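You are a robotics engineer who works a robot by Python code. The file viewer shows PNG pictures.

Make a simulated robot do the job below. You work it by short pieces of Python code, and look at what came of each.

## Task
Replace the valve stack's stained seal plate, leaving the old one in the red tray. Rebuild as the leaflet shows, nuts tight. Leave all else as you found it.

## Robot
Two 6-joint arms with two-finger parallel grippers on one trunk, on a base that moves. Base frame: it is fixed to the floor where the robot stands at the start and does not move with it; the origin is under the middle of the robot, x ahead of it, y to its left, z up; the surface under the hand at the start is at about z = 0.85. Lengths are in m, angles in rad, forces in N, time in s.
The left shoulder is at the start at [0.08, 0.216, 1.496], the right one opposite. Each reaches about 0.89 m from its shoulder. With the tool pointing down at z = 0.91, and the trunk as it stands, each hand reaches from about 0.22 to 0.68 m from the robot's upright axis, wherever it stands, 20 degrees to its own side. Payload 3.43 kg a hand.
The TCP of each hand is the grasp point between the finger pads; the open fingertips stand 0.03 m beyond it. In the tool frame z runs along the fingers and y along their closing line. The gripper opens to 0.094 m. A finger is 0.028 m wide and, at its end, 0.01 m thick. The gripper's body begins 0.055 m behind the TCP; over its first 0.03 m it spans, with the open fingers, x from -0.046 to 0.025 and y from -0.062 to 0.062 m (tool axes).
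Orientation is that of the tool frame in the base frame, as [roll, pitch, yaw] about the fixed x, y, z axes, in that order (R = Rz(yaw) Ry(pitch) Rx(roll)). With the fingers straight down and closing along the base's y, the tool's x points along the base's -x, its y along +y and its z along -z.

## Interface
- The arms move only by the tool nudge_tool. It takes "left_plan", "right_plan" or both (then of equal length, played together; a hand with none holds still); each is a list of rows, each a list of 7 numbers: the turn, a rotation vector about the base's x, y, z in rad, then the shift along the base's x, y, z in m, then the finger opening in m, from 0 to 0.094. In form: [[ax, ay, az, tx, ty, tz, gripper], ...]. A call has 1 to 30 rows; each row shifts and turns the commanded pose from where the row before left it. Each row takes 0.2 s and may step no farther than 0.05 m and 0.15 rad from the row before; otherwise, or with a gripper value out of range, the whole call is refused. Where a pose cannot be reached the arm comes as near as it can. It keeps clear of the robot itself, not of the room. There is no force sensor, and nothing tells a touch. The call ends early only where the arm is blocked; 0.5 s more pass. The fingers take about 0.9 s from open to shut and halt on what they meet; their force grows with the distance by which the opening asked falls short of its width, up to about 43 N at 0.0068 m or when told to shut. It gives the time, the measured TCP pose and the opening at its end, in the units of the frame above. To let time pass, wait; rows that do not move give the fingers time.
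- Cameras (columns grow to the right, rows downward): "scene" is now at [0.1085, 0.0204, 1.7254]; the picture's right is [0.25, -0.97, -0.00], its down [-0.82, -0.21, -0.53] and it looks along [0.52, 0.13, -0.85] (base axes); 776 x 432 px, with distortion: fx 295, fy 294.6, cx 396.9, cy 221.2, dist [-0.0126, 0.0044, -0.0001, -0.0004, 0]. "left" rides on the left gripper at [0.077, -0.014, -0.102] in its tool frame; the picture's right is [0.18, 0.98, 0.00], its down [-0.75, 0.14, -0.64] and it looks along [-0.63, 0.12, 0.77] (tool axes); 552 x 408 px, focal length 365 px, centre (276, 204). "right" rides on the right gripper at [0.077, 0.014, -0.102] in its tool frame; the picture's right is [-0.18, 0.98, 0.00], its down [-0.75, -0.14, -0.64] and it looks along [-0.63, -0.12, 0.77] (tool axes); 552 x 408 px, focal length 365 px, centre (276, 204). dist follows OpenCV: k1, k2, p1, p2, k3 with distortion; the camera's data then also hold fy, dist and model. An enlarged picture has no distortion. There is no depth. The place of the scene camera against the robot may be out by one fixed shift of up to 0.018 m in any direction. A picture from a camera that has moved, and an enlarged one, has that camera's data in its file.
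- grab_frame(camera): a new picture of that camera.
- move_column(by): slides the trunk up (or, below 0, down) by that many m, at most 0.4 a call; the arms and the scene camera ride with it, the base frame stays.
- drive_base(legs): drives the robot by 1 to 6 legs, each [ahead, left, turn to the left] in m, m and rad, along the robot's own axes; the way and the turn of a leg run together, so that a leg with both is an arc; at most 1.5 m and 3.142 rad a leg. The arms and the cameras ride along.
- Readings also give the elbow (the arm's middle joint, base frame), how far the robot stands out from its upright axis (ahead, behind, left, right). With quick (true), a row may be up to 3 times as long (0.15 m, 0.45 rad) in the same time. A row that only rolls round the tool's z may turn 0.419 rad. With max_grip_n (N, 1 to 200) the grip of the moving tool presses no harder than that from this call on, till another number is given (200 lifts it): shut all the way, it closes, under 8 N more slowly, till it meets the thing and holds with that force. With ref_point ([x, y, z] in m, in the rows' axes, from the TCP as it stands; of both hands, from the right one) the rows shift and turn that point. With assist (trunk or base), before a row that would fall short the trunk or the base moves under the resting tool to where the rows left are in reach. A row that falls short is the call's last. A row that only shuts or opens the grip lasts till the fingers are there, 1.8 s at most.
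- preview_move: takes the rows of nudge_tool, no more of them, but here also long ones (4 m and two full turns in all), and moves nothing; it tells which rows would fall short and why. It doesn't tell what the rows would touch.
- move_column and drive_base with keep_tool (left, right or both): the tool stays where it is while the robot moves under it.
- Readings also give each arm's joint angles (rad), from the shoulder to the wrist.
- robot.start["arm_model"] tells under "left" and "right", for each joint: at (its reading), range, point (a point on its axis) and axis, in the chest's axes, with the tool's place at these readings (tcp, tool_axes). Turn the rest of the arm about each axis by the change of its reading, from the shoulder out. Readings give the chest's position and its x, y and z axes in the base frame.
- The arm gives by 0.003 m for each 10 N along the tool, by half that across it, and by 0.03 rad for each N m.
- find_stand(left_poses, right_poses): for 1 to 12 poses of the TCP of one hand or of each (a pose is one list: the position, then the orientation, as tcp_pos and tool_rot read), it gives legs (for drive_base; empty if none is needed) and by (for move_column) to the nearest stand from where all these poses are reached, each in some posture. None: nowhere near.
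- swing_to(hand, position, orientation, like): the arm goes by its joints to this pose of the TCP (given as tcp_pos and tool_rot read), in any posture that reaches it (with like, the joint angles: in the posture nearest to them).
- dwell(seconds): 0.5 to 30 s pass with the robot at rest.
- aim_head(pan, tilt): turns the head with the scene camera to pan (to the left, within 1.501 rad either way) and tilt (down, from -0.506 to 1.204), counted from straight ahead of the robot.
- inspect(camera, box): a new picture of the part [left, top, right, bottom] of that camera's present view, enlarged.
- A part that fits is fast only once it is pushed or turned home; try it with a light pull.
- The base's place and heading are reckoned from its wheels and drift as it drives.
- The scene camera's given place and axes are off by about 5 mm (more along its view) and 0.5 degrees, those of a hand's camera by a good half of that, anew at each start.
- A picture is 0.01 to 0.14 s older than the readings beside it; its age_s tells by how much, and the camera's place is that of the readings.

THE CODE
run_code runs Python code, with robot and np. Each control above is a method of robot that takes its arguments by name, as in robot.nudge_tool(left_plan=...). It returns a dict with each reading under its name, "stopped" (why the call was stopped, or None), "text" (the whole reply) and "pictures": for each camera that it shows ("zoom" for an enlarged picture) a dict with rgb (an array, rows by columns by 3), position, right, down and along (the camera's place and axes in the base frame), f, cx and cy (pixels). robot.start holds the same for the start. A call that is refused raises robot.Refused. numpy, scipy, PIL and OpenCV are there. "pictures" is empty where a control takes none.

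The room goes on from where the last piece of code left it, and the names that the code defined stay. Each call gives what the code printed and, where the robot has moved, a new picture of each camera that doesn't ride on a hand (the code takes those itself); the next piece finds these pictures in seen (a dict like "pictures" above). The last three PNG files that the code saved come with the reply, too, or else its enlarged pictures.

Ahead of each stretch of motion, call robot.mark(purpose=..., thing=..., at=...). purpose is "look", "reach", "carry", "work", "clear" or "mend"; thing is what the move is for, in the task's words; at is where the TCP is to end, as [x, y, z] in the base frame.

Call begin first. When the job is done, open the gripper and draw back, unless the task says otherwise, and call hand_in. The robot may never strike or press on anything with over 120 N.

Request:
begin()

```text
The code runs in /workdir/runs/start0.
clock: 0.0
left_tcp_pos: [0.5592, 0.2905, 1.0688]
left_tool_rot: [3.14, -0.001, -3.141]
left_grip_width: 0.0942
left_joint angles: [0.154, 0.412, 0.0, 1.58, 0.0, -1.991, -0.154]
left_elbow: [0.2579, 0.2414, 1.177]
right_tcp_pos: [0.5714, -0.2165, 1.0697]
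right_tool_rot: [-3.14, 0.0, -3.141]
right_grip_width: 0.0941
right_joint angles: [0.002, 0.429, 0.0, 1.55, 0.0, -1.979, -0.002]
right_elbow: [0.2652, -0.2166, 1.1841]
trunk travel left (down, up): [-0.827, 0.013]
robot x, y, heading: [0.0023, -0.0033, -0.001]
stands out: [0.617, 0.332, 0.352, 0.304]
chest position: [0.0005, -0.0002, 1.4953]
chest axes: [[1.0, 0.0, -0.0003], [0.0, 1.0, 0.0], [0.0003, 0.0, 1.0]]
head pan, tilt: [0.255, 1.009]
at 0 s; pictures: scene
```

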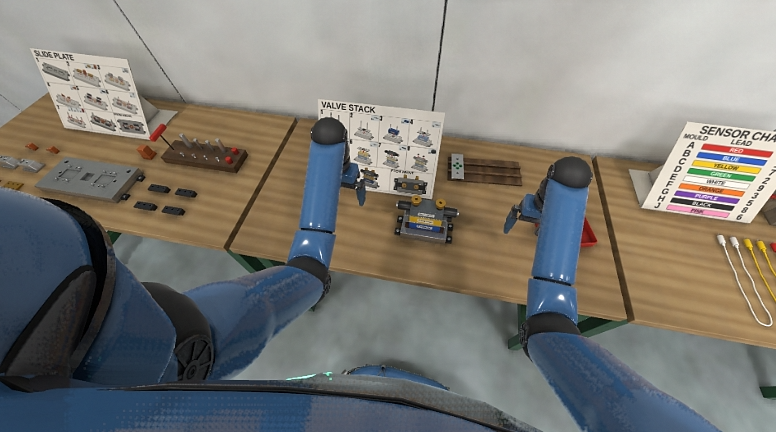

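```python
from PIL import Image
import json
def save(p,name):
    Image.fromarray(np.asarray(p['rgb']).astype('uint8')).save(name)
print(robot.start.keys())
print(robot.start['arm_model'])
for k,v in robot.start['pictures']['scene'].items():
    if k!='rgb': print(k,v)
r=robot.inspect(camera='scene',box=[310,90,450,205]); save(r['pictures']['zoom'],'leaf.png'); print(r['text'])
r=robot.inspect(camera='scene',box=[380,180,470,255]); save(r['pictures']['zoom'],'stack.png')
r=robot.inspect(camera='scene',box=[430,130,620,270]); save(r['pictures']['zoom'],'rack.png')
```

```text
dict_keys(['stopped', 'text', 'clock', 'left_tcp_pos', 'left_tool_rot', 'left_grip_width', 'left_joint angles', 'left_elbow', 'right_tcp_pos', 'right_tool_rot', 'right_grip_width', 'right_joint angles', 'right_elbow', 'trunk travel left (down, up)', 'robot x, y, heading', 'stands out', 'chest position', 'chest axes', 'head pan, tilt', 'pictures', 'arm_model'])
{'left': {'at': [0.15394, 0.41155, 0.0, 1.57917, 0.0, -1.99072, -0.15394], 'range': [[-1.8675, 1.8675], [-1.15192, 2.16421], [0.0, 0.0], [0.03491, 2.56563], [-2.86234, 2.86234], [-2.00713, 2.00713], [-3.00197, 3.00197]], 'point': [[0.0796, 0.2156, 0.1021], [0.0796, 0.2156, 0.0002], [0.1226, 0.2223, -0.0994], [0.2565, 0.243, -0.3171], [0.3631, 0.2596, -0.3094], [0.5579, 0.2898, -0.2214], [0.5579, 0.2898, -0.2914]], 'axis': [[-0.0003, 0.0, 1.0], [0.1533, -0.9882, 0.0], [0.0, 0.0, 0.0], [0.1533, -0.9882, 0.0], [-0.9022, -0.14, -0.4079], [0.1533, -0.9882, 0.0], [-0.0003, -0.0001, 1.0]], 'slides': [False, False, False, False, False, False, False], 'tcp': [0.558, 0.2898, -0.4264], 'tool_axes': [[-1.0, 0.0, -0.0003], [0.0, 1.0, 0.0001], [0.0003, 0.0001, -1.0]]}, 'right': {'at': [0.00192, 0.42953, 0.0, 1.55038, -0.00017, -1.9799, -0.00192], 'range': [[-1.8675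, 1.8675], [-1.15192, 2.16421], [0.0, 0.0], [0.03491, 2.56563], [-2.86234, 2.86234], [-2.00713, 2.00713], [-3.00197, 3.00197]], 'point': [[0.0796, -0.2157, 0.1021], [0.0796, -0.2157, 0.0002], [0.1249, -0.2157, -0.0986], [0.2643, -0.216, -0.3138], [0.3722, -0.2162, -0.3073], [0.5703, -0.2166, -0.2214], [0.5704, -0.2166, -0.2914]], 'axis': [[0.0003, 0.0, -1.0], [-0.002, -1.0, 0.0], [0.0, 0.0, 0.0], [-0.002, -1.0, 0.0], [0.9174, -0.0018, 0.3981], [-0.002, -1.0, 0.0001], [0.0003, -0.0001, -1.0]], 'slides': [False, False, False, False, False, False, False], 'tcp': [0.5704, -0.2166, -0.4264], 'tool_axes': [[-1.0, 0.0, -0.0003], [0.0, 1.0, -0.0001], [0.0003, -0.0001, -1.0]]}}
position [0.1085 0.0204 1.7254]
right [ 2.524e-01 -9.676e-01 -1.000e-04]
down [-0.8189 -0.2136 -0.5328]
along [ 0.5155  0.1345 -0.8463]
f 295.0
cx 396.9
cy 221.2
fy 294.6
dist [-0.0126  0.0044 -0.0001 -0.0004  0.    ]
model radial
age_s 0.032
3.77 times; it has an f, cx and cy of its own
at 0 s; pictures: leaf.png, stack.png, rack.png
```

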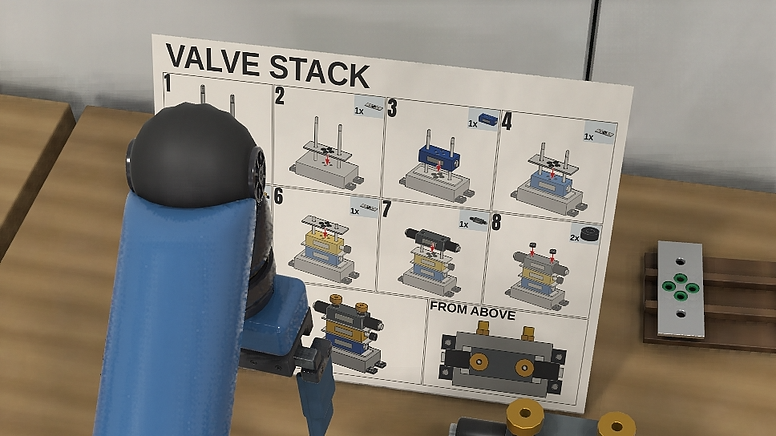

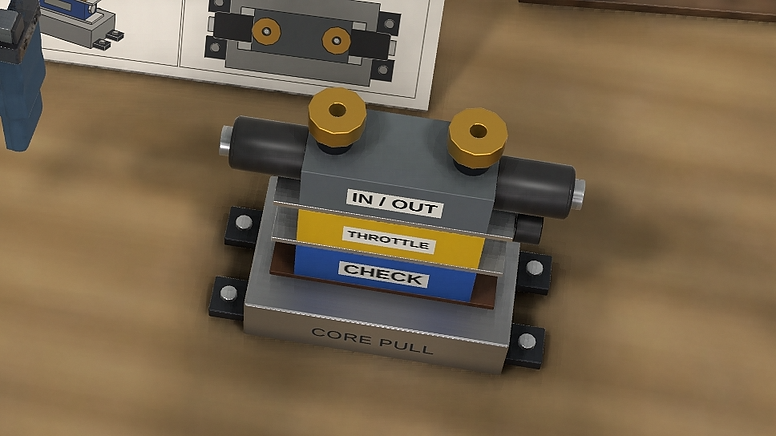

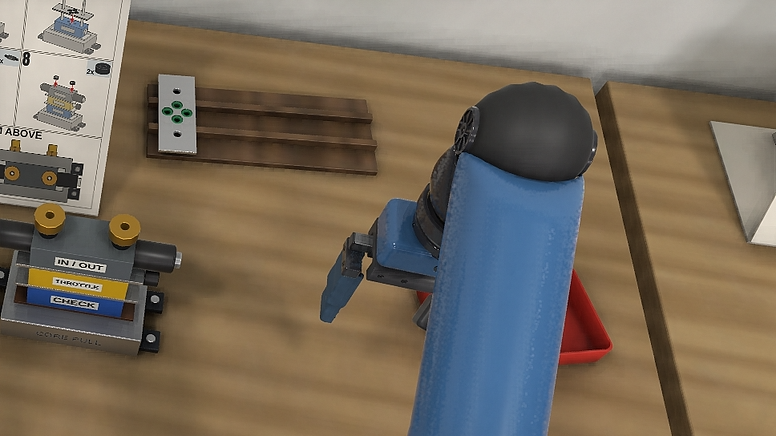

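```python
r=robot.inspect(camera='scene',box=[350,104,450,164]); save(r['pictures']['zoom'],'leaf.png'); print(r['text'])
L=robot.grab_frame(camera='left'); save(L['pictures']['left'],'l.png'); print(L['text'])
R=robot.grab_frame(camera='right'); save(R['pictures']['right'],'r.png')
for k,v in L['pictures']['left'].items():
    if k!='rgb': print(k,v)
```

```text
7.23 times; it has an f, cx and cy of its own
taken
position [0.4816 0.2748 1.1708]
right [-0.184   0.9829 -0.001 ]
down [0.7542 0.1419 0.6412]
along [ 0.6304  0.1172 -0.7674]
f 365.4
cx 276.0
cy 204.0
age_s 0.034
at 0 s; pictures: leaf.png, l.png, r.png
```

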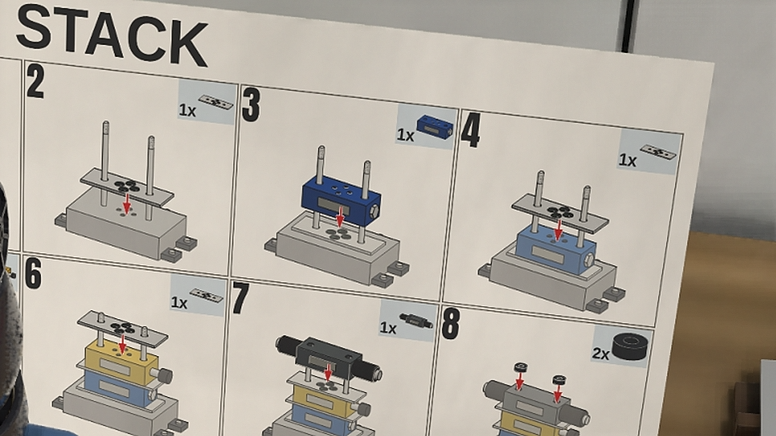

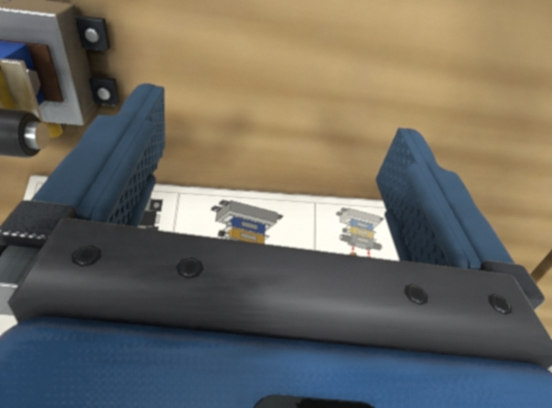

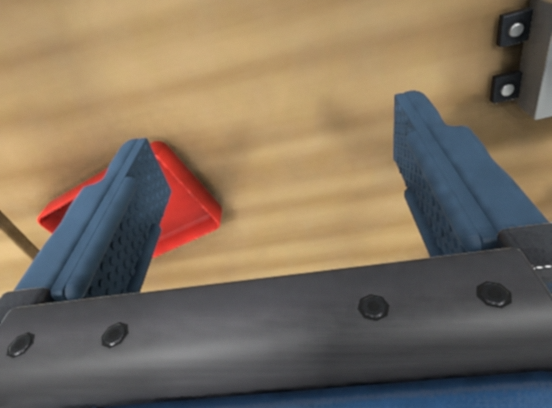

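```python
r=robot.inspect(camera='scene',box=[355,140,445,200]); save(r['pictures']['zoom'],'leaf.png'); print(r['text'])
r=robot.inspect(camera='scene',box=[388,190,464,250]); save(r['pictures']['zoom'],'stack.png'); Z0=r['pictures']['zoom']
print({k:v for k,v in Z0.items() if k!='rgb'}, Z0['rgb'].shape)
r=robot.inspect(camera='scene',box=[442,145,528,193]); save(r['pictures']['zoom'],'rack.png'); Z1=r['pictures']['zoom']
S0=robot.start['pictures']['scene']; L0=L['pictures']['left']; R0=R['pictures']['right']
```

```text
7.25 times; it has an f, cx and cy of its own
{'position': array([0.1085, 0.0204, 1.7254]), 'right': array([ 2.524e-01, -9.676e-01, -1.000e-04]), 'down': array([-0.8189, -0.2136, -0.5328]), 'along': array([ 0.5155,  0.1345, -0.8463]), 'f': 2139.1, 'cx': 176.7, 'cy': 226.7, 'age_s': 0.032} (436, 776, 3)
at 0 s; pictures: leaf.png, stack.png, rack.png
```

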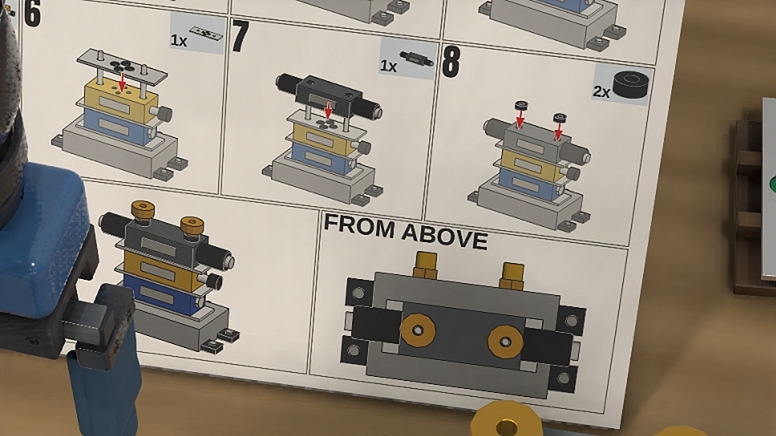

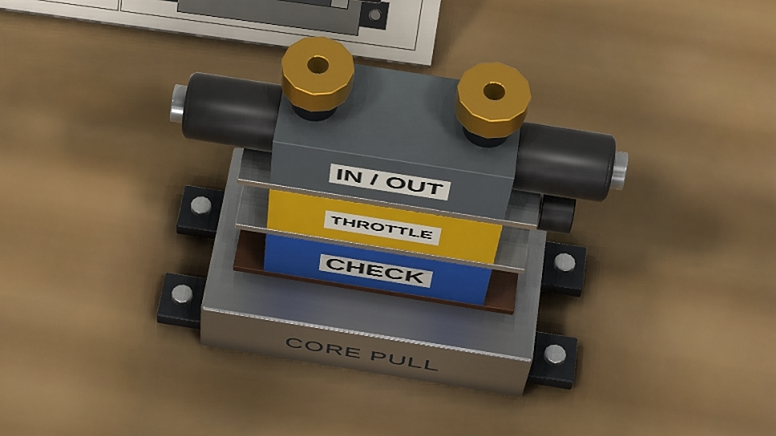

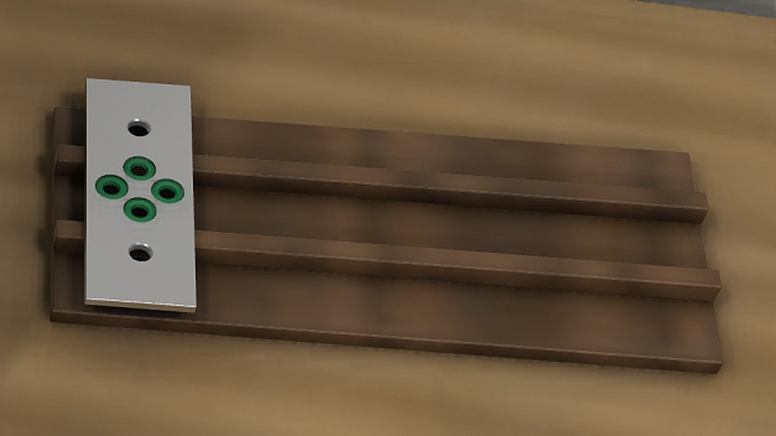

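```python
import cv2
from scipy.spatial.transform import Rotation as Rot
np.set_printoptions(precision=4,suppress=True,linewidth=160)
def ray(p,u,v):
    fy=p.get('fy',p['f'])
    if 'dist' in p:
        K=np.array([[p['f'],0,p['cx']],[0,fy,p['cy']],[0,0,1.]])
        x,y=cv2.undistortPoints(np.array([[[u,v]]],float),K,np.array(p['dist'],float))[0,0]
    else: x,y=(u-p['cx'])/p['f'],(v-p['cy'])/fy
    d=x*np.array(p['right'])+y*np.array(p['down'])+np.array(p['along'])
    return np.array(p['position'],float),d/np.linalg.norm(d)
def onz(p,u,v,z):
    o,d=ray(p,u,v); return o+d*(z-o[2])/d[2]
def proj(p,X):
    d=np.asarray(X,float)-np.array(p['position']); 
    x,y,z=d@np.array(p['right']),d@np.array(p['down']),d@np.array(p['along'])
    x=x/z;y=y/z
    if 'dist' in p:
        k=p['dist']; r2=x*x+y*y; s=1+k[0]*r2+k[1]*r2*r2
        x,y=x*s+2*k[2]*x*y+k[3]*(r2+2*x*x), y*s+k[2]*(r2+2*y*y)+2*k[3]*x*y
    return np.stack([p['cx']+p['f']*x,p['cy']+p.get('fy',p['f'])*y],-1)
def tri(*obs):
    A=np.zeros((3,3));b=np.zeros(3);rs=[]
    for p,u,v in obs:
        o,d=ray(p,u,v);M=np.eye(3)-np.outer(d,d);A+=M;b+=M@o;rs.append((o,M))
    X=np.linalg.solve(A,b)
    return X,[round(float(np.linalg.norm(M@(X-o))),4) for o,M in rs]
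# bolts
for n,(u,v) in dict(LB=(200,204),LF=(181,293),RB=(565,262),RF=(555,354)).items(): print(n,onz(Z0,u,v,0.858))
print('tri',tri((Z0,200,204),(L0,103,93)),tri((Z0,181,293),(L0,91,35)),tri((Z0,565,262),(R0,508,90)),tri((Z0,555,354),(R0,516,30)))
print('base front bottom',onz(Z0,201,343,.85),onz(Z0,526,394,.85))
for z in (0.96,0.98,1.0,1.02): print(z,onz(Z0,318,65,z),onz(Z0,494,91,z))
print('rack',[onz(Z1,u,v,.85) for u,v in [(51,321),(717,374)]],[onz(Z1,u,v,.858) for u,v in [(53,107),(690,153)]])
print('plate',[onz(Z1,u,v,.872) for u,v in [(87,78),(190,86),(196,307),(85,299),(139,128),(141,253)]])
print('tray',[onz(R0,u,v,.87) for u,v in [(39,219),(158,141),(221,212)]], onz(S0,597,241,.87))
print('leaf', onz(S0,432,199,.85))
print('table front', onz(S0,228,251,.85),onz(S0,628,320,.85), 'back',onz(S0,297,118,.85),onz(S0,593,156,.85))
```

```text
LB [0.6522 0.1506 0.858 ]
LF [0.6017 0.147  0.858 ]
RB [ 0.6642 -0.0249  0.858 ]
RF [ 0.6137 -0.0283  0.858 ]
tri (array([0.6407, 0.1497, 0.8677]), [0.0047, 0.0047]) (array([0.5916, 0.1463, 0.8689]), [0.0036, 0.0036]) (array([ 0.6595, -0.025 ,  0.8612]), [0.0023, 0.0023]) (array([ 0.6091, -0.0289,  0.8609]), [0.0026, 0.0026])
base front bottom [0.5824 0.1323 0.85  ] [ 0.5942 -0.0192  0.85  ]
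0.96 [0.6726 0.1028 0.96  ] [0.6783 0.0247 0.96  ]
0.98 [0.6579 0.1006 0.98  ] [0.6634 0.0245 0.98  ]
1.0 [0.6431 0.0985 1.    ] [0.6485 0.0244 1.    ]
1.02 [0.6284 0.0963 1.02  ] [0.6336 0.0243 1.02  ]
rack [array([0.8708, 0.0177, 0.85  ]), array([ 0.913 , -0.2591,  0.85  ])] [array([0.9873, 0.0372, 0.858 ]), array([ 1.0309, -0.2407,  0.858 ])]
plate [array([0.9945, 0.0251, 0.872 ]), array([ 1.0012, -0.0199,  0.872 ]), array([ 0.8745, -0.0398,  0.872 ]), array([0.8671, 0.0059, 0.872 ]), array([ 0.9701, -0.0017,  0.872 ]), array([ 0.8983, -0.0131,  0.872 ])]
tray [array([ 0.7137, -0.5097,  0.87  ]), array([ 0.6447, -0.3422,  0.87  ]), array([ 0.7406, -0.3087,  0.87  ])] [ 0.7215 -0.5032  0.87  ]
leaf [0.7679 0.0589 0.85  ]
table front [0.3879 0.6704 0.85  ] [ 0.4821 -0.5781  0.85  ] back [1.0612 0.7347 0.85  ] [ 1.1507 -0.5389  0.85  ]
at 0 s; pictures: none, as the robot has not moved
```

```python
def crop(p,box,s,name,grid=20,pts=None):
    im=np.asarray(p['rgb']).astype('uint8'); l,t,r,b=box
    c=cv2.resize(im[t:b,l:r],None,fx=s,fy=s,interpolation=cv2.INTER_CUBIC).copy()
    if grid:
        for u in range((l//grid+1)*grid,r,grid):
            x=int((u-l+.5)*s); cv2.line(c,(x,0),(x,8),(255,0,0),1); cv2.putText(c,str(u),(x-12,20),0,.38,(255,255,255),1)
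        for v in range((t//grid+1)*grid,b,grid):
            y=int((v-t+.5)*s); cv2.line(c,(0,y),(8,y),(255,0,0),1); cv2.putText(c,str(v),(10,y+4),0,.38,(255,255,255),1)
    if pts is not None:
        for u,v in pts: cv2.drawMarker(c,(int((u-l+.5)*s),int((v-t+.5)*s)),(255,0,255),cv2.MARKER_CROSS,9,1)
    Image.fromarray(c).save(name)
crop(Z0,(150,20,400,370),3,'a.png'); crop(Z0,(400,50,650,400),3,'b.png')
crop(L0,(0,0,180,200),5,'c.png')
```

```text
at 0 s; pictures: a.png, b.png, c.png
```

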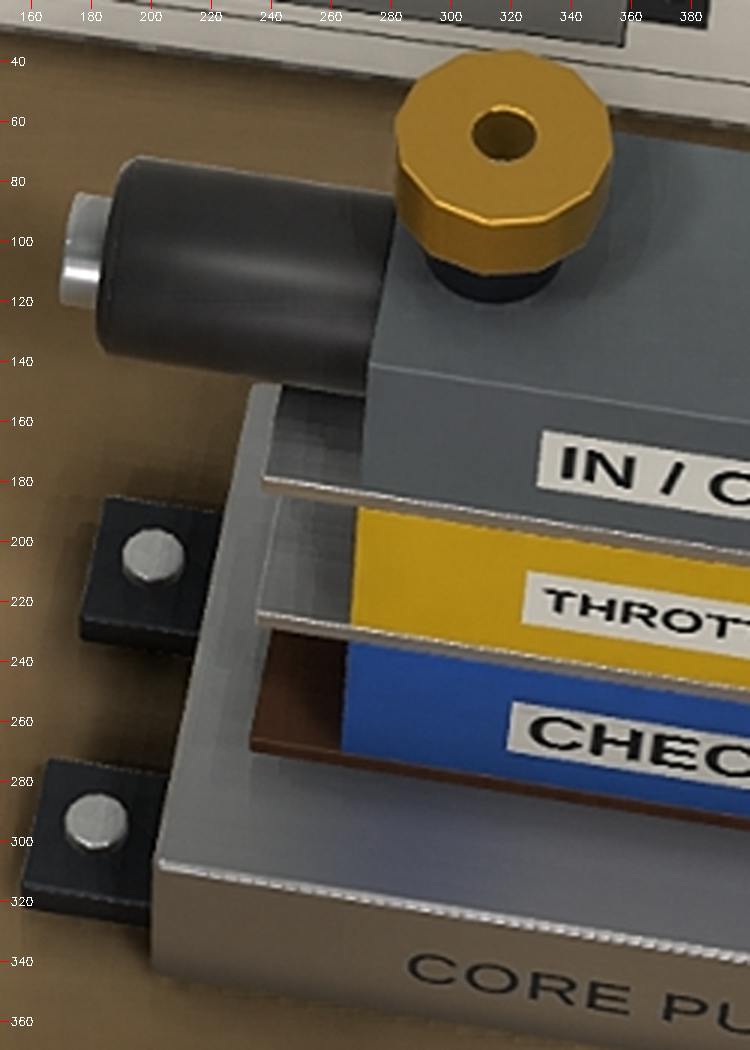

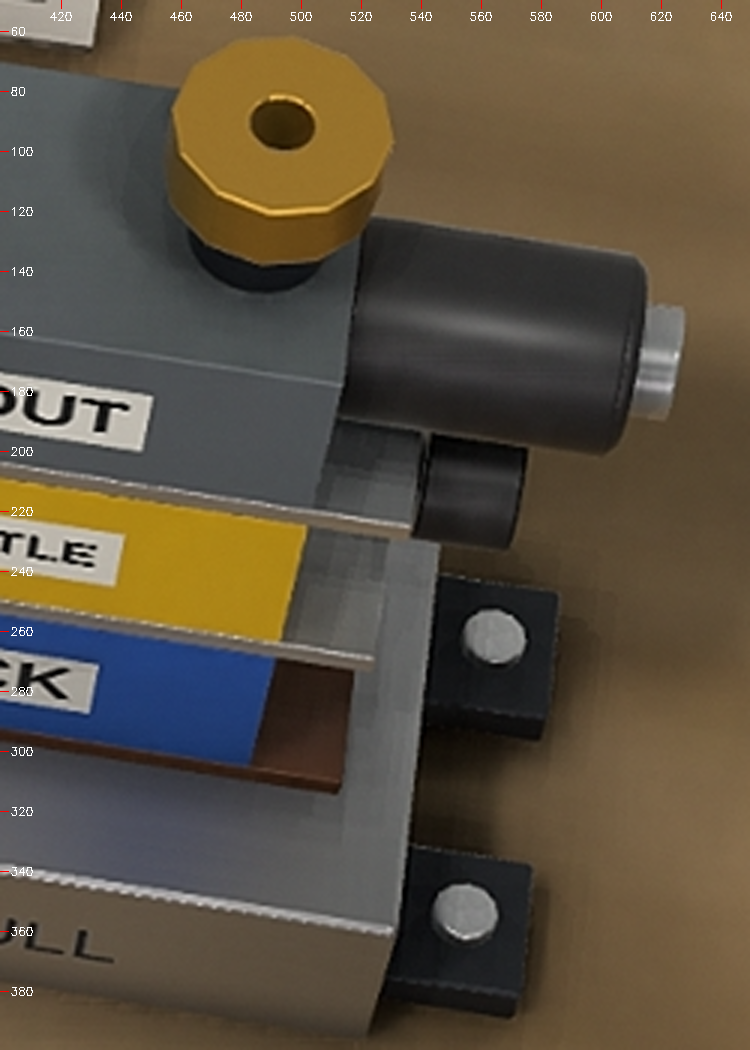

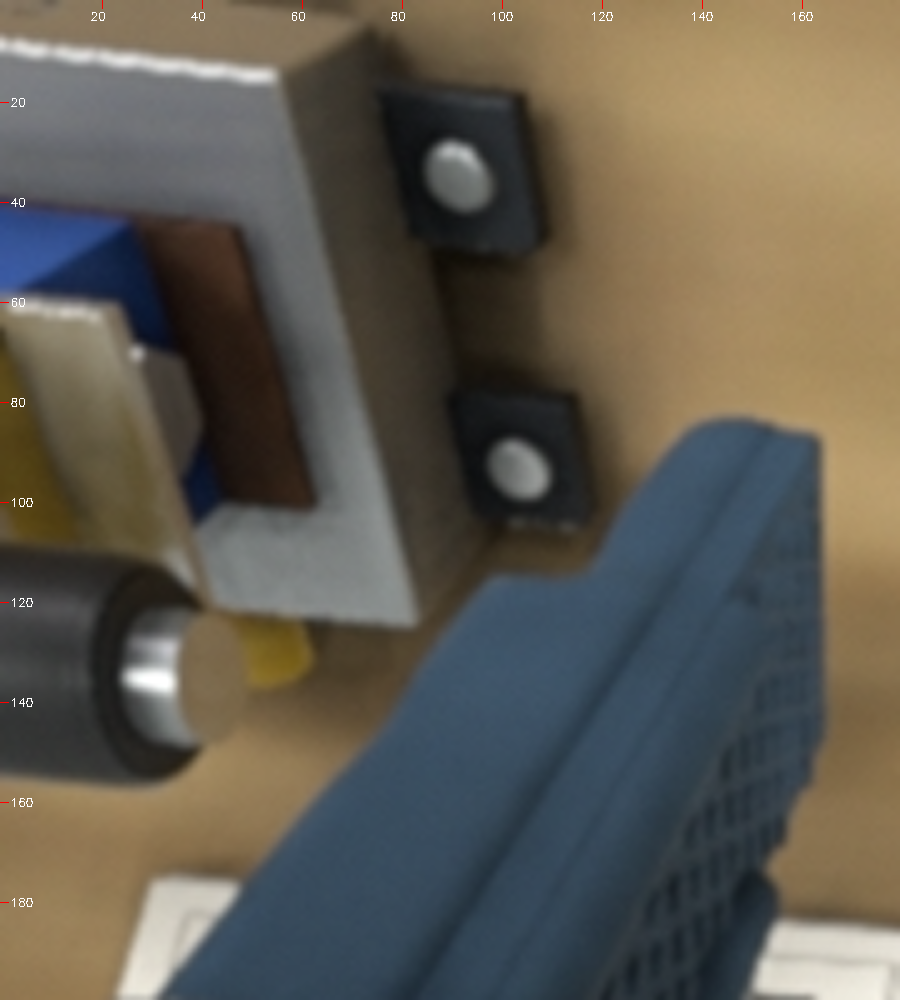

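```python
from scipy.optimize import least_squares
names=['cx','cy','th','bw','bl','bh','w','pl','bl2','z1','z2','z3','z4','zn','sp','tx','ty','tz']
x0=np.array([.633,.061,.07,.045,.076,.885,.023,.063,.05,.889,.92,.955,.99,1.017,.036,.025,.088,.86])
def model(x):
    d=dict(zip(names,x)); g=lambda a,b,z:np.array([d['cx']+a*np.cos(d['th'])-b*np.sin(d['th']),d['cy']+a*np.sin(d['th'])+b*np.cos(d['th']),z])
    bw,bl,bh,w,pl,b2=d['bw'],d['bl'],d['bh'],d['w'],d['pl'],d['bl2']
    return [(g(-bw,bl,bh),(202.5,307)),(g(-bw,-bl,bh),(531,360)),(g(bw,bl,bh),(233.5,147)),(g(-bw,bl,.85),(200.5,343)),(g(-bw,-bl,.85),(523,395)),
     (g(-w,pl,d['z1']),(233.5,266)),(g(-w,-pl,d['z1']),(513.5,309.5)),(g(-w,b2,d['z1']),(263.5,270)),(g(-w,-b2,d['z1']),(483,304.5)),
     (g(-w,pl,d['z2']),(235.5,224)),(g(-w,-pl,d['z2']),(524.5,269)),(g(-w,pl,d['z3']),(237.5,179)),(g(-w,-pl,d['z3']),(537,225)),
     (g(-w,b2,d['z4']),(273,141)),(g(-w,-b2,d['z4']),(514,178)),(g(0,d['sp'],d['zn']),(317.5,64.5)),(g(0,-d['sp'],d['zn']),(494,91)),
     (g(d['tx'],d['ty'],d['tz']),(200.5,204)),(g(-d['tx'],d['ty'],d['tz']),(181.5,293)),(g(d['tx'],-d['ty'],d['tz']),(564.5,261.5)),(g(-d['tx'],-d['ty'],d['tz']),(554.5,353.5))]
s=least_squares(lambda x:np.concatenate([proj(Z0,X)-np.array(uv) for X,uv in model(x)]),x0)
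print({n:round(v,4) for n,v in zip(names,s.x)}); print(s.fun.round(1))
AM=robot.start['arm_model']
def fk(side,q):
    m=AM[side]; T=np.eye(4); pts=[]
    for i in range(7):
        a=np.array(m['axis'][i]);p=np.array(m['point'][i])
        if np.linalg.norm(a)<.5: continue
        Ri=Rot.from_rotvec(a/np.linalg.norm(a)*(q[i]-m['at'][i])).as_matrix()
        Ti=np.eye(4);Ti[:3,:3]=Ri;Ti[:3,3]=p-Ri@p; T=T@Ti
    Rt=np.array(m['tool_axes']).T
    return T[:3,:3]@np.array(m['tcp'])+T[:3,3],T[:3,:3]@Rt
# planar reach with tool straight down
for dz in np.arange(-0.70,-0.15,0.05):
    ok=[]
    for q1 in np.linspace(-1.15,2.16,200):
        for q3 in np.linspace(.035,2.565,160):
            if abs(q1+q3)>2.007: continue
            a1=np.arctan2(.1847,.314)+(q1-.42953); a2=np.arctan2(.306,-.0924)+(q1+q3-1.9799)
            r=.3643*np.sin(a1)+.3196*np.sin(a2); z=-.3643*np.cos(a1)-.3196*np.cos(a2)-.205
            if abs(z-dz)<.004: ok.append(r)
    print(round(dz,2), (round(min(ok),3),round(max(ok),3)) if ok else None)
```

```text
{'cx': np.float64(0.6325), 'cy': np.float64(0.0608), 'th': np.float64(0.072), 'bw': np.float64(0.0447), 'bl': np.float64(0.0752), 'bh': np.float64(0.8834), 'w': np.float64(-0.0112), 'pl': np.float64(0.0685), 'bl2': np.float64(0.0536), 'z1': np.float64(0.831), 'z2': np.float64(0.8689), 'z3': np.float64(0.9076), 'z4': np.float64(0.9421), 'zn': np.float64(1.0182), 'sp': np.float64(0.0363), 'tx': np.float64(0.0253), 'ty': np.float64(0.0876), 'tz': np.float64(0.8591)}
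[-1.2  0.   0.9  0.   0.8  0.2  0.1 -0.2 -1.3 -0.2  0.2 -0.6  0.4  0.2  0.4  0.2  0.1  0.3  0.  -0.1  0.2  0.1 -0.  -0.1 -0.5 -0.  -0.5  0.1 -0.3 -0.2 -0.7
  0.1 -0.6 -0.3  0.5  0.5  0.5  0.5  0.4 -0.4  0.9 -0.3]
-0.7 (np.float64(-0.475), np.float64(0.476))
-0.65 (np.float64(-0.522), np.float64(0.522))
-0.6 (np.float64(-0.561), np.float64(0.561))
-0.55 (np.float64(-0.592), np.float64(0.592))
-0.5 (np.float64(-0.615), np.float64(0.618))
-0.45 (np.float64(0.101), np.float64(0.64))
-0.4 (np.float64(0.52), np.float64(0.656))
-0.35 (np.float64(0.573), np.float64(0.669))
-0.3 (np.float64(0.614), np.float64(0.678))
-0.25 (np.float64(0.638), np.float64(0.683))
-0.2 (np.float64(0.657), np.float64(0.684))
at 0 s; pictures: none, as the robot has not moved
```

```python
def f2(x):
    return np.concatenate([np.concatenate([proj(Z0,X)-np.array(uv) for X,uv in model(x)]),[(x[6]-.0228)*1e5]])
s=least_squares(f2,x0); D=dict(zip(names,s.x)); print({n:round(float(v),4) for n,v in D.items()}); print(s.fun.round(1))
r=robot.inspect(camera='scene',box=[490,180,570,250]); save(r['pictures']['zoom'],'a.png'); ZF=r['pictures']['zoom']
r=robot.inspect(camera='right',box=[330,70,552,300]); save(r['pictures']['zoom'],'b.png'); ZR1=r['pictures']['zoom']
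r=robot.inspect(camera='right',box=[0,110,230,330]); save(r['pictures']['zoom'],'c.png'); ZR2=r['pictures']['zoom']
```

```text
{'cx': 0.6325, 'cy': 0.0608, 'th': 0.0722, 'bw': 0.0447, 'bl': 0.0752, 'bh': 0.8834, 'w': 0.0228, 'pl': 0.0642, 'bl2': 0.0502, 'z1': 0.8877, 'z2': 0.9232, 'z3': 0.9594, 'z4': 0.9918, 'zn': 1.0182, 'sp': 0.0363, 'tx': 0.0253, 'ty': 0.0876, 'tz': 0.8591}
[-1.1  0.1  1.1  0.   0.9  0.2  0.2 -0.1 -1.1 -0.2  0.1 -0.6  0.2  0.2  0.2  0.2 -0.1  0.3 -0.1 -0.1  0.1  0.1 -0.2 -0.1 -0.7 -0.1 -0.7  0.1 -0.4 -0.2 -0.5
  0.1 -0.4 -0.2  0.7  0.6  0.7  0.6  0.6 -0.4  1.  -0.3 -0. ]
at 0 s; pictures: a.png, b.png, c.png
```

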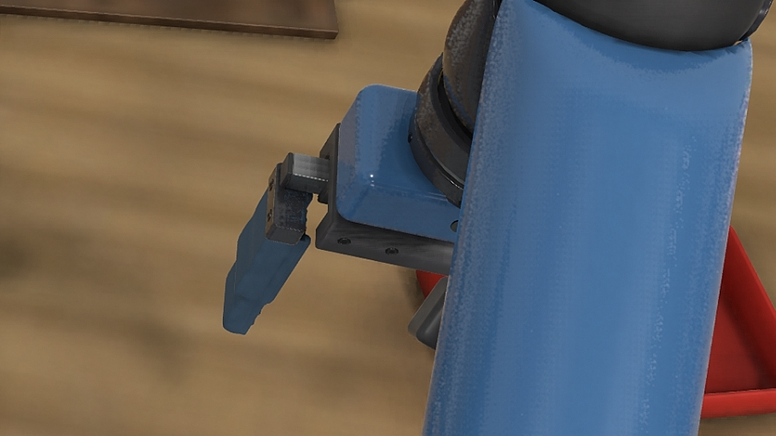

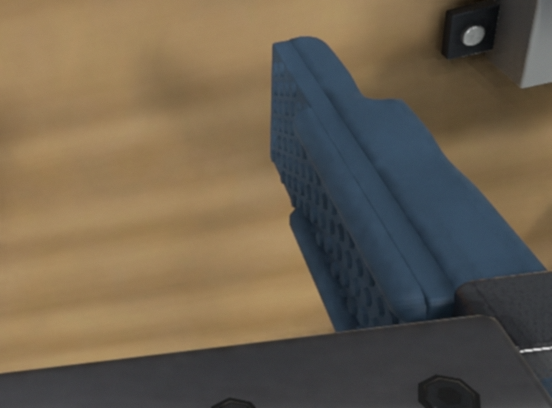

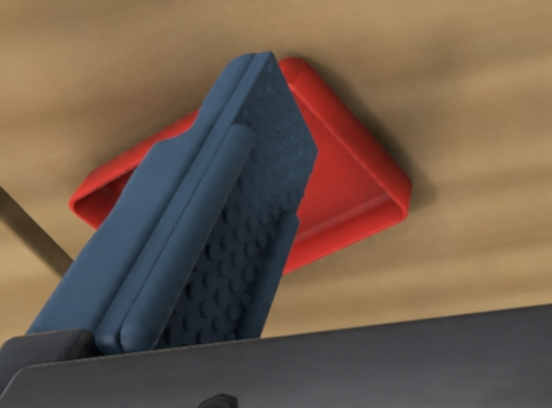

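```python
st=robot.start
def RT(r,h='right'): return Rot.from_euler('xyz',r[h+'_tool_rot']).as_matrix(), np.array(r[h+'_tcp_pos'])
Rr,Pr=RT(st)
def ontool(p,u,v,Rr,Pr,ax,val):
    o,d=ray(p,u,v); o=Rr.T@(o-Pr); d=Rr.T@d; return o+d*(val-o[ax])/d[ax]
for uv in [(272,52),(317,152),(245,125),(298,213),(145,350),(262,335)]: print(uv,ontool(ZR2,*uv,Rr,Pr,1,-.047))
for uv in [(273,43),(272,158),(300,108),(291,214),(395,320)]: print(uv,ontool(ZR1,*uv,Rr,Pr,1,.047))
print('cam in tool',Rr.T@(R0['position']-Pr),Rr.T@R0['along'])
# body corner from scene
for uv in [(317,245),(337,125)]: print('body',ontool(ZF,*uv,Rr,Pr,1,.062))
def ik(side,P,R,q0s=None,n=12):
    m=AM[side]; idx=[0,1,3,4,5,6]; lo=np.array([m['range'][i][0] for i in idx]); hi=np.array([m['range'][i][1] for i in idx])
    def res(x):
        q=np.zeros(7);q[idx]=x;p,Rm=fk(side,q)
        return np.concatenate([(p-P),.2*Rot.from_matrix(Rm@R.T).as_rotvec()])
    out=[]; rng=np.random.default_rng(0)
    starts=[np.array(q)[idx] for q in q0s] if q0s is not None else [rng.uniform(lo,hi) for _ in range(n)]
    for x in starts:
        s=least_squares(res,np.clip(x,lo+1e-4,hi-1e-4),bounds=(lo,hi),xtol=1e-6,ftol=1e-8,max_nfev=60)
        q=np.zeros(7);q[idx]=s.x
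        out.append((float(np.linalg.norm(s.fun)),q))
    out.sort(key=lambda t:t[0]); return out
Rdown=np.diag([-1.,1,-1])
def Rz(a): return Rot.from_rotvec([0,0,a]).as_matrix()
def tool(camdir,phi):
    # camdir: azimuth of tool +x (camera side); phi: fingers tilted toward that azimuth
    e=np.array([np.cos(camdir),np.sin(camdir),0]); up=np.array([0,0,1.])
    z=np.sin(phi)*e-np.cos(phi)*up; x=np.cos(phi)*e+np.sin(phi)*up
    return np.column_stack([x,np.cross(z,x),z])
print(tool(np.pi,0).round(2))
TH=D['th']; C=np.array([D['cx'],D['cy'],0])
for base in [(0.15,0,1.495),(0.2,-.05,1.495),(0.2,-.05,1.35)]:
    print('base',base)
    for nm,P,Rm in [('low',C+[0,-.02,.905],tool(TH+np.pi/2,.96)),('high',C+[0,-.02,1.05],tool(TH+np.pi/2,.96)),('rack55',np.array([.914,-.01,.89]),tool(.152,.96)),('rack30',np.array([.924,-.01,.895]),tool(.152,.5)),('rack-30',np.array([.924,-.01,.895]),tool(.152+np.pi,-.5))]:
        o=ik('right',P-np.array(base),Rm,n=8); print(nm,round(o[0][0],4),o[0][1].round(2))
```

```text
(272, 52) [ 0.0175 -0.047   0.0233]
(317, 152) [-0.0085 -0.047   0.0225]
(245, 125) [ 0.0149 -0.047   0.0011]
(298, 213) [-0.0094 -0.047   0.0029]
(145, 350) [ 0.0125 -0.047  -0.0464]
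(262, 335) [-0.0112 -0.047  -0.0265]
(273, 43) [0.016  0.047  0.0272]
(272, 158) [-0.0113  0.047   0.0257]
(300, 108) [0.0121 0.047  0.0069]
(291, 214) [-0.0149  0.047   0.0092]
(395, 320) [ 0.0052  0.047  -0.0399]
cam in tool [ 0.0776  0.0143 -0.1003] [-0.6305 -0.1158  0.7675]
body [ 0.05    0.062  -0.0992]
body [ 0.0069  0.062  -0.1155]
[[-1.  0. -0.]
 [ 0.  1.  0.]
 [ 0.  0. -1.]]
base (0.15, 0, 1.495)
low 0.0 [-0.21  0.28  0.    0.98 -2.13  1.28 -1.76]
high 0.0 [-0.21  0.19  0.    1.56  0.95 -1.56  1.8 ]
rack55 0.0496 [-0.32  0.75  0.    0.22 -1.28 -0.12 -1.76]
rack30 0.0668 [-0.32  0.86  0.    0.19  2.86  0.45  0.39]
rack-30 0.0654 [-0.3   0.85  0.    0.22 -0.12 -0.47  0.24]
base (0.2, -0.05, 1.495)
low 0.0 [-0.36  0.16  0.    1.14  1.01 -1.18  1.5 ]
high 0.0 [-0.36  0.1   0.    1.68  0.91 -1.46  1.91]
rack55 0.0294 [-0.45  0.72  0.    0.22 -1.5  -0.21 -1.47]
rack30 0.0434 [-0.42  0.84  0.    0.2   2.86  0.49  0.47]
rack-30 0.043 [-0.41  0.84  0.    0.22 -0.21 -0.5   0.41]
base (0.2, -0.05, 1.35)
low 0.0 [-0.36  0.1   0.    1.68  0.91 -1.46  1.91]
high 0.0 [-0.36  0.22  0.    2.   -2.22  1.73 -0.88]
rack55 0.0 [-0.46  0.5   0.    1.06  2.73  0.66  0.51]
rack30 0.0201 [-0.45  0.8   0.    0.71  2.86  1.04  0.41]
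rack-30 0.0 [-0.41  0.78  0.    0.77 -0.14 -1.07  0.3 ]
at 0 s; pictures: none, as the robot has not moved
```

```python
print('legs',onz(S0,511,348,0),onz(S0,270,262,0.6),'base front',onz(S0,390,367,.25))
r=robot.inspect(camera='scene',box=[220,230,560,420]); save(r['pictures']['zoom'],'a.png')
r=robot.inspect(camera='scene',box=[300,110,400,220]); save(r['pictures']['zoom'],'b.png'); ZL=r['pictures']['zoom']
bl=onz(L0,30,175,.85); br=onz(S0,432,199,.85); print('leaf bottom',bl,br,onz(L0,385,201,.85))
for z in (1.0,1.03,1.06,1.09): print(z,onz(S0,318,99,z),onz(S0,445,113,z))
def chain(side,poses,base,q0):
    q=np.array(q0); out=[]
    for nm,P,Rm,h in poses:
        Rb=Rz(base[2]); e,q=ik(side,Rb.T@(P-np.array([base[0],base[1],h])),Rb.T@Rm,q0s=[q])[0]
        out.append((nm,round(e,4),q.round(2)))
    return out
for base in [(0.2,0,0),(0.2,.06,0),(0.2,.12,0),(0.22,.15,0)]:
    print(base)
    H=1.495
    poses=[('nutR',C+[0,-.036,1.04],tool(np.pi,0),H),('nutRup',C+[0,-.036,1.07],tool(np.pi,0),H),('nutLup',C+[0,.036,1.07],tool(np.pi,0),H),
       ('high',C+[0,-.02,1.06],tool(TH+np.pi/2,.96),H),('low',C+[0,-.02,.905],tool(TH+np.pi/2,.96),H),
       ('tray',np.array([.70,-.43,.89]),tool(np.pi/2,.96),H),('mid',np.array([.8,-.1,1.0]),tool(.8,.96),1.4),('rack',np.array([.91,-.01,.89]),tool(.152,.96),1.35),('rack2',np.array([.91,-.01,.89]),tool(.152,.96),1.40)]
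    for o in chain('right',poses,base,st['right_joint angles']): print('  ',*o)
```

```text
legs [ 0.5245 -0.5145  0.    ] [0.4669 0.6586 0.6   ] base front [0.2455 0.0882 0.25  ]
leaf bottom [0.7541 0.0567 0.85  ] [0.7679 0.0589 0.85  ] [0.7179 0.4446 0.85  ]
1.0 [1.0239 0.5809 1.    ] [1.0658 0.0817 1.    ]
1.03 [0.9861 0.5577 1.03  ] [1.0262 0.0792 1.03  ]
1.06 [0.9482 0.5345 1.06  ] [0.9866 0.0766 1.06  ]
1.09 [0.9103 0.5113 1.09  ] [0.947  0.0741 1.09  ]
(0.2, 0, 0)
   nutR 0.0 [-0.6   0.24  0.    1.75  0.   -1.98  0.6 ]
   nutRup 0.0127 [-0.6   0.24  0.    1.82  0.   -2.01  0.6 ]
   nutLup 0.0015 [-0.72  0.38  0.    1.64  0.   -2.01  0.72]
   high 0.0 [-0.24  0.06  0.    1.76  0.94 -1.58  1.87]
   low 0.0 [-0.24  0.11  0.    1.2   1.   -1.29  1.45]
   tray 0.0453 [ 0.74  0.76  0.    0.22  0.65 -1.55  0.67]
   mid 0.1451 [ 0.14  0.97  0.    0.03  1.25 -1.28  1.35]
   rack 0.0741 [-0.42  0.96  0.    0.03  1.76  0.34  1.53]
   rack2 0.0456 [-0.39  0.88  0.    0.03  1.41  0.26  1.88]
(0.2, 0.06, 0)
   nutR 0.0008 [-0.47  0.16  0.    1.86  0.   -2.01  0.47]
   nutRup 0.018 [-0.47  0.14  0.    1.94  0.   -2.01  0.47]
   nutLup 0.0113 [-0.62  0.26  0.    1.79  0.   -2.01  0.62]
   high 0.0 [-0.08  0.03  0.    1.79  0.97 -1.71  1.78]
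   low 0.0 [-0.08  0.08  0.    1.23  0.98 -1.42  1.37]
   tray 0.0679 [ 0.81  0.79  0.    0.22  0.6  -1.53  0.64]
   mid 0.138 [ 0.26  0.98  0.    0.03  1.21 -1.36  1.31]
   rack 0.0907 [-0.29  0.93  0.    0.03  1.59  0.21  1.63]
   rack2 0.0605 [-0.27  0.86  0.    0.03  0.94  0.17  2.27]
(0.2, 0.12, 0)
   nutR 0.0039 [-0.33  0.09  0.    1.94  0.   -2.01  0.33]
   nutRup 0.0208 [-0.33  0.07  0.    2.02  0.   -2.01  0.33]
   nutLup 0.0171 [-0.5   0.16  0.    1.92  0.   -2.01  0.5 ]
   high 0.0 [ 0.09  0.03  0.    1.79  1.   -1.84  1.69]
   low 0.0 [ 0.09  0.09  0.    1.23  0.94 -1.55  1.28]
   tray 0.0928 [ 0.87  0.83  0.    0.22  0.55 -1.5   0.61]
   mid 0.1269 [ 0.38  0.99  0.    0.03  1.17 -1.42  1.28]
   rack 0.1007 [-0.12  0.91  0.    0.03  2.24 -0.08  0.88]
   rack2 0.0694 [-0.12  0.84  0.    0.03  2.86 -0.15  0.26]
(0.22, 0.15, 0)
   nutR 0.0062 [-0.27  0.01  0.    2.03  0.   -2.01  0.27]
   nutRup 0.0228 [-0.27 -0.01  0.    2.11  0.   -2.01  0.27]
   nutLup 0.021 [-0.45  0.07  0.    2.03  0.   -2.01  0.45]
   high 0.0 [ 0.18 -0.01  0.    1.84  1.01 -1.92  1.65]
   low 0.0 [ 0.18  0.04  0.    1.29  0.92 -1.63  1.23]
   tray 0.0991 [ 0.93  0.84  0.    0.22  0.52 -1.51  0.57]
   mid 0.1306 [ 0.45  0.98  0.    0.03  1.16 -1.49  1.23]
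   rack 0.1174 [ 0.    0.86  0.    0.03  2.04 -0.33  1.01]
   rack2 0.0856 [-0.04  0.8   0.    0.03  2.53 -0.28  0.55]
at 0 s; pictures: a.png, b.png
```

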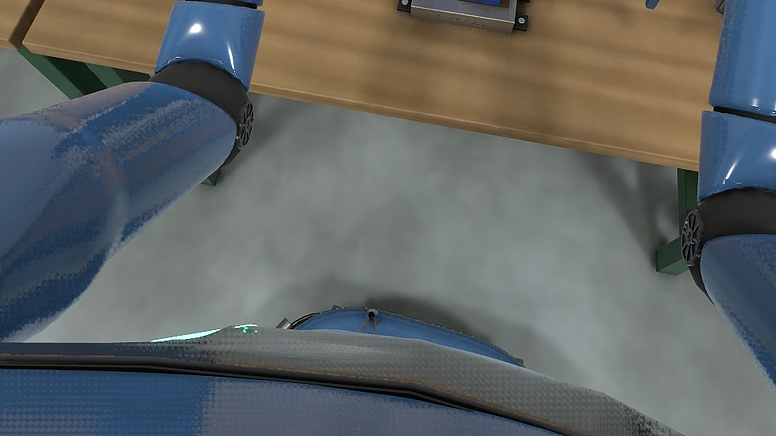

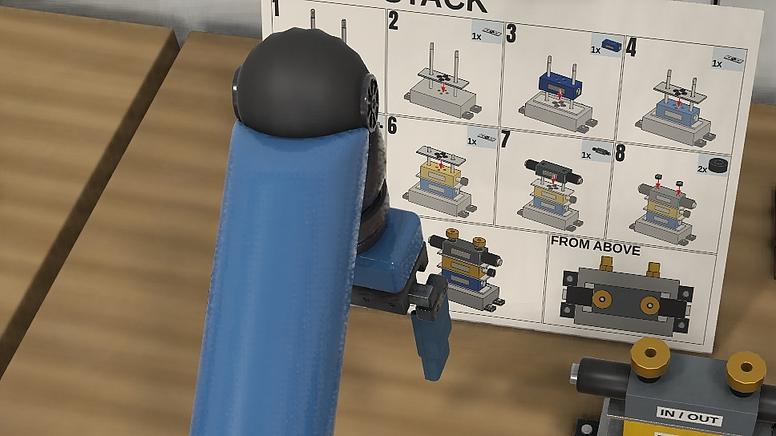

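```python
base=(0.127,-0.152,0.4)
def show(poses):
    for nm,P,Rm,h,q0 in poses:
        Rb=Rz(base[2]); e,q=ik('right',Rb.T@(P-np.array([base[0],base[1],h])),Rb.T@Rm,q0s=[np.array(q0)])[0]
        print(nm,round(e,4),q.round(2))
qd=[0,.4,0,1.5,0,-1.9,0]; qt=[0,.2,0,1.5,1,-1.3,1.5]; qf=[0,.4,0,1.2,2,.6,1]
H=1.495;H2=1.37
show([('nutRup',C+[0,-.036,1.07],tool(np.pi,0),H,qd),('nutL',C+[0,.036,1.035],tool(np.pi,0),H,qd),('yellow',C+[0,0,.96],tool(TH+np.pi*1.5,0),H,qd),
 ('parkV',np.array([.53,-.2,.88]),tool(TH+np.pi*1.5,0),H,qd),('parkY',np.array([.62,-.2,.88]),tool(TH+np.pi*1.5,0),H,qd),('parkN',np.array([.51,0.05,.88]),tool(TH+np.pi*1.5,0),H,qd),
 ('high',C+[0,-.02,1.06],tool(TH+np.pi/2,.96),H2,qt),('low',C+[0,-.02,.905],tool(TH+np.pi/2,.96),H2,qt),('parkB',np.array([.73,-.12,.88]),tool(TH+np.pi/2,.96),H2,qt),
 ('tray',np.array([.72,-.39,.885]),tool(-1.19,.96),H2,qf),('trayup',np.array([.72,-.39,.98]),tool(-1.19,.96),H2,qf),('trayL',np.array([.73,-.42,.885]),tool(1.95,.96),H2,qt),
 ('rack',np.array([.915,-.01,.89]),tool(.152,.96),H2,qf),('rackup',np.array([.915,-.01,.95]),tool(.152,.96),H2,qf),
 ('rack1.40',np.array([.915,-.01,.89]),tool(.152,.96),1.40,qf),('rackup1.40',np.array([.915,-.01,.95]),tool(.152,.96),1.40,qf)])
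def poseof(P,Rm): return list(P)+list(Rot.from_matrix(Rm).as_euler('xyz'))
print(robot.find_stand(right_poses=[poseof(np.array([.915,-.01,.89]),tool(.152,.96)),poseof(C+[0,.036,1.035],tool(np.pi,0))])['text'])
```

```text
nutRup 0.0 [-0.38  0.43  0.    1.56  0.   -1.99  0.78]
nutL 0.0 [-0.47  0.56  0.    1.22  0.   -1.79  0.87]
yellow 0.0 [-0.43  0.47  0.    1.14  0.   -1.61 -0.81]
parkV 0.0 [-0.05 -0.22  0.    1.75 -0.   -1.53 -1.19]
parkY 0.0 [ 0.06  0.01  0.    1.53 -0.   -1.54 -1.3 ]
parkN 0.0 [-0.62  0.23  0.    1.24  0.   -1.48 -0.62]
high 0.0 [-0.09  0.25  0.    1.92  0.85 -1.62  2.29]
low 0.0 [-0.09  0.14  0.    1.56  0.88 -1.31  1.93]
parkB 0.0 [ 0.33  0.3   0.    1.27  0.96 -1.57  1.57]
tray 0.0 [0.17 0.07 0.   1.59 2.19 1.49 1.41]
trayup 0.0 [0.17 0.1  0.   1.85 2.19 1.67 1.17]
trayL 0.0 [ 0.87  0.76  0.    0.5   0.64 -1.99  0.76]
rack 0.0 [-0.15  0.61  0.    0.81  2.53  0.58  0.77]
rackup 0.0 [-0.15  0.57  0.    1.07  2.67  0.77  0.59]
rack1.40 0.0 [-0.15  0.67  0.    0.6   2.36  0.47  0.96]
rackup1.40 0.0 [-0.15  0.58  0.    0.95  2.61  0.68  0.66]
legs: [[0.3, 0.15, 0.0], [0.0, 0.0, 0.262]]
by: 0.0
at 0 s; pictures: scene
```

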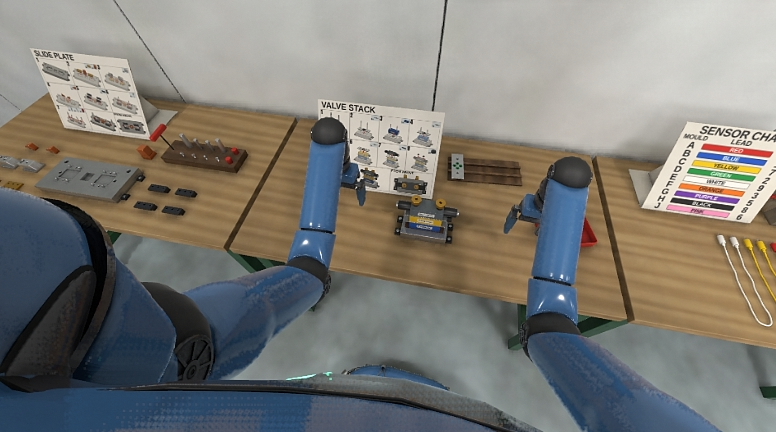

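```python
robot.mark(purpose='reach',thing='valve stack nuts',at=[0.737,-0.129,1.07])
r=robot.drive_base(legs=[[0.095,-0.175,0.4]]); print(r['text']); last=r
S1=robot.grab_frame(camera='scene')['pictures']['scene']
def zoomat(cam,X,half,name=None,full=None):
    p=full if full is not None else robot.grab_frame(camera=cam)['pictures'][cam]
    u,v=proj(p,X); H,W=p['rgb'].shape[:2]; hh=half*H/W
    u=min(max(u,half),W-half); v=min(max(v,hh),H-hh)
    z=robot.inspect(camera=cam,box=[int(round(u-half)),int(round(v-hh)),int(round(u+half)),int(round(v+hh))])['pictures']['zoom']
    if name: save(z,name)
    return z
Z2=zoomat('scene',[.633,.061,.94],62,'a.png',S1)
Z3=zoomat('scene',[.84,.3,.96],95,'b.png',S1)
R1=robot.grab_frame(camera='right')['pictures']['right']; save(R1,'c.png')
```

```text
clock: 2.2
left_tcp_pos: [0.5324, 0.3307, 1.069]
left_tool_rot: [3.14, -0.002, -2.744]
left_grip_width: 0.0942
left_joint angles: [0.154, 0.412, 0.0, 1.578, 0.0, -1.99, -0.154]
left_elbow: [0.2697, 0.1723, 1.1769]
right_tcp_pos: [0.7387, -0.1309, 1.0662]
right_tool_rot: [3.139, -0.001, -2.744]
right_grip_width: 0.0941
right_joint angles: [0.002, 0.429, 0.0, 1.548, 0.0, -1.979, -0.002]
right_elbow: [0.4556, -0.2485, 1.1816]
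trunk travel left (down, up): [-0.827, 0.013]
robot x, y, heading: [0.1296, -0.1556, 0.396]
stands out: [0.618, 0.384, 0.353, 0.376]
chest position: [0.1289, -0.1516, 1.4951]
chest axes: [[0.9227, 0.3855, -0.0014], [-0.3855, 0.9227, 0.0011], [0.0017, -0.0005, 1.0]]
head pan, tilt: [0.255, 1.009]
at 2 s; pictures: scene, a.png, b.png, c.png
```

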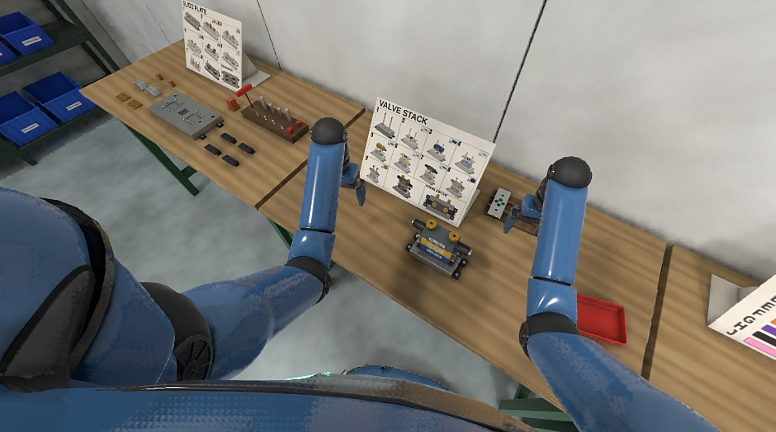

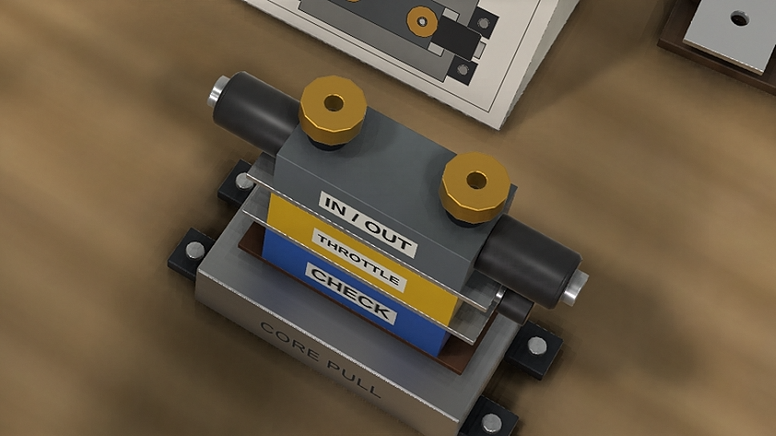

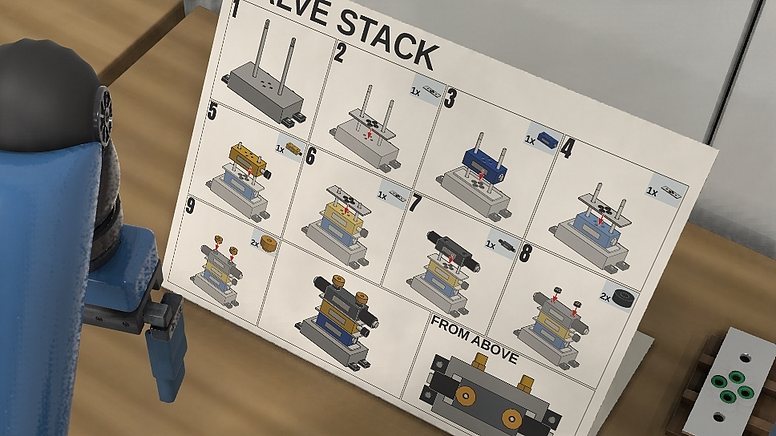

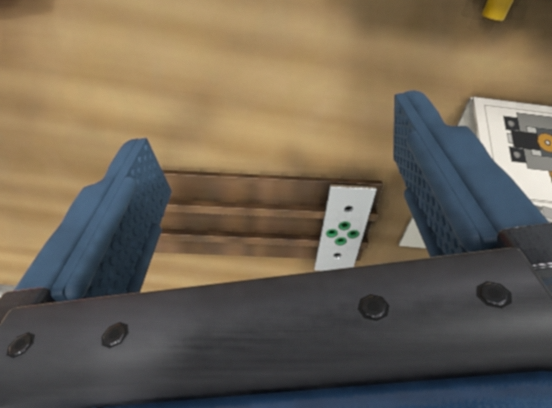

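```python
print({k:v for k,v in r.items() if k not in('pictures','text')})
Za=robot.inspect(camera='scene',box=[362,135,452,200])['pictures']['zoom']; save(Za,'a.png')
Zb=robot.inspect(camera='scene',box=[415,135,495,225])['pictures']['zoom']; save(Zb,'b.png')
ZT=robot.inspect(camera='scene',box=[550,280,660,360])['pictures']['zoom']; save(ZT,'c.png')
ZP=robot.inspect(camera='right',box=[290,170,410,275])['pictures']['zoom']
ZP2=robot.inspect(camera='scene',box=[470,175,550,235])['pictures']['zoom']
```

```text
{'stopped': None, 'clock': 2.2, 'left_tcp_pos': [0.5324, 0.3307, 1.069], 'left_tool_rot': [3.14, -0.002, -2.744], 'left_grip_width': 0.0942, 'left_joint angles': [0.154, 0.412, 0.0, 1.578, 0.0, -1.99, -0.154], 'left_elbow': [0.2697, 0.1723, 1.1769], 'right_tcp_pos': [0.7387, -0.1309, 1.0662], 'right_tool_rot': [3.139, -0.001, -2.744], 'right_grip_width': 0.0941, 'right_joint angles': [0.002, 0.429, 0.0, 1.548, 0.0, -1.979, -0.002], 'right_elbow': [0.4556, -0.2485, 1.1816], 'trunk travel left (down, up)': [-0.827, 0.013], 'robot x, y, heading': [0.1296, -0.1556, 0.396], 'stands out': [0.618, 0.384, 0.353, 0.376], 'chest position': [0.1289, -0.1516, 1.4951], 'chest axes': [[0.9227, 0.3855, -0.0014], [-0.3855, 0.9227, 0.0011], [0.0017, -0.0005, 1.0]], 'head pan, tilt': [0.255, 1.009]}
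at 2 s; pictures: a.png, b.png, c.png
```

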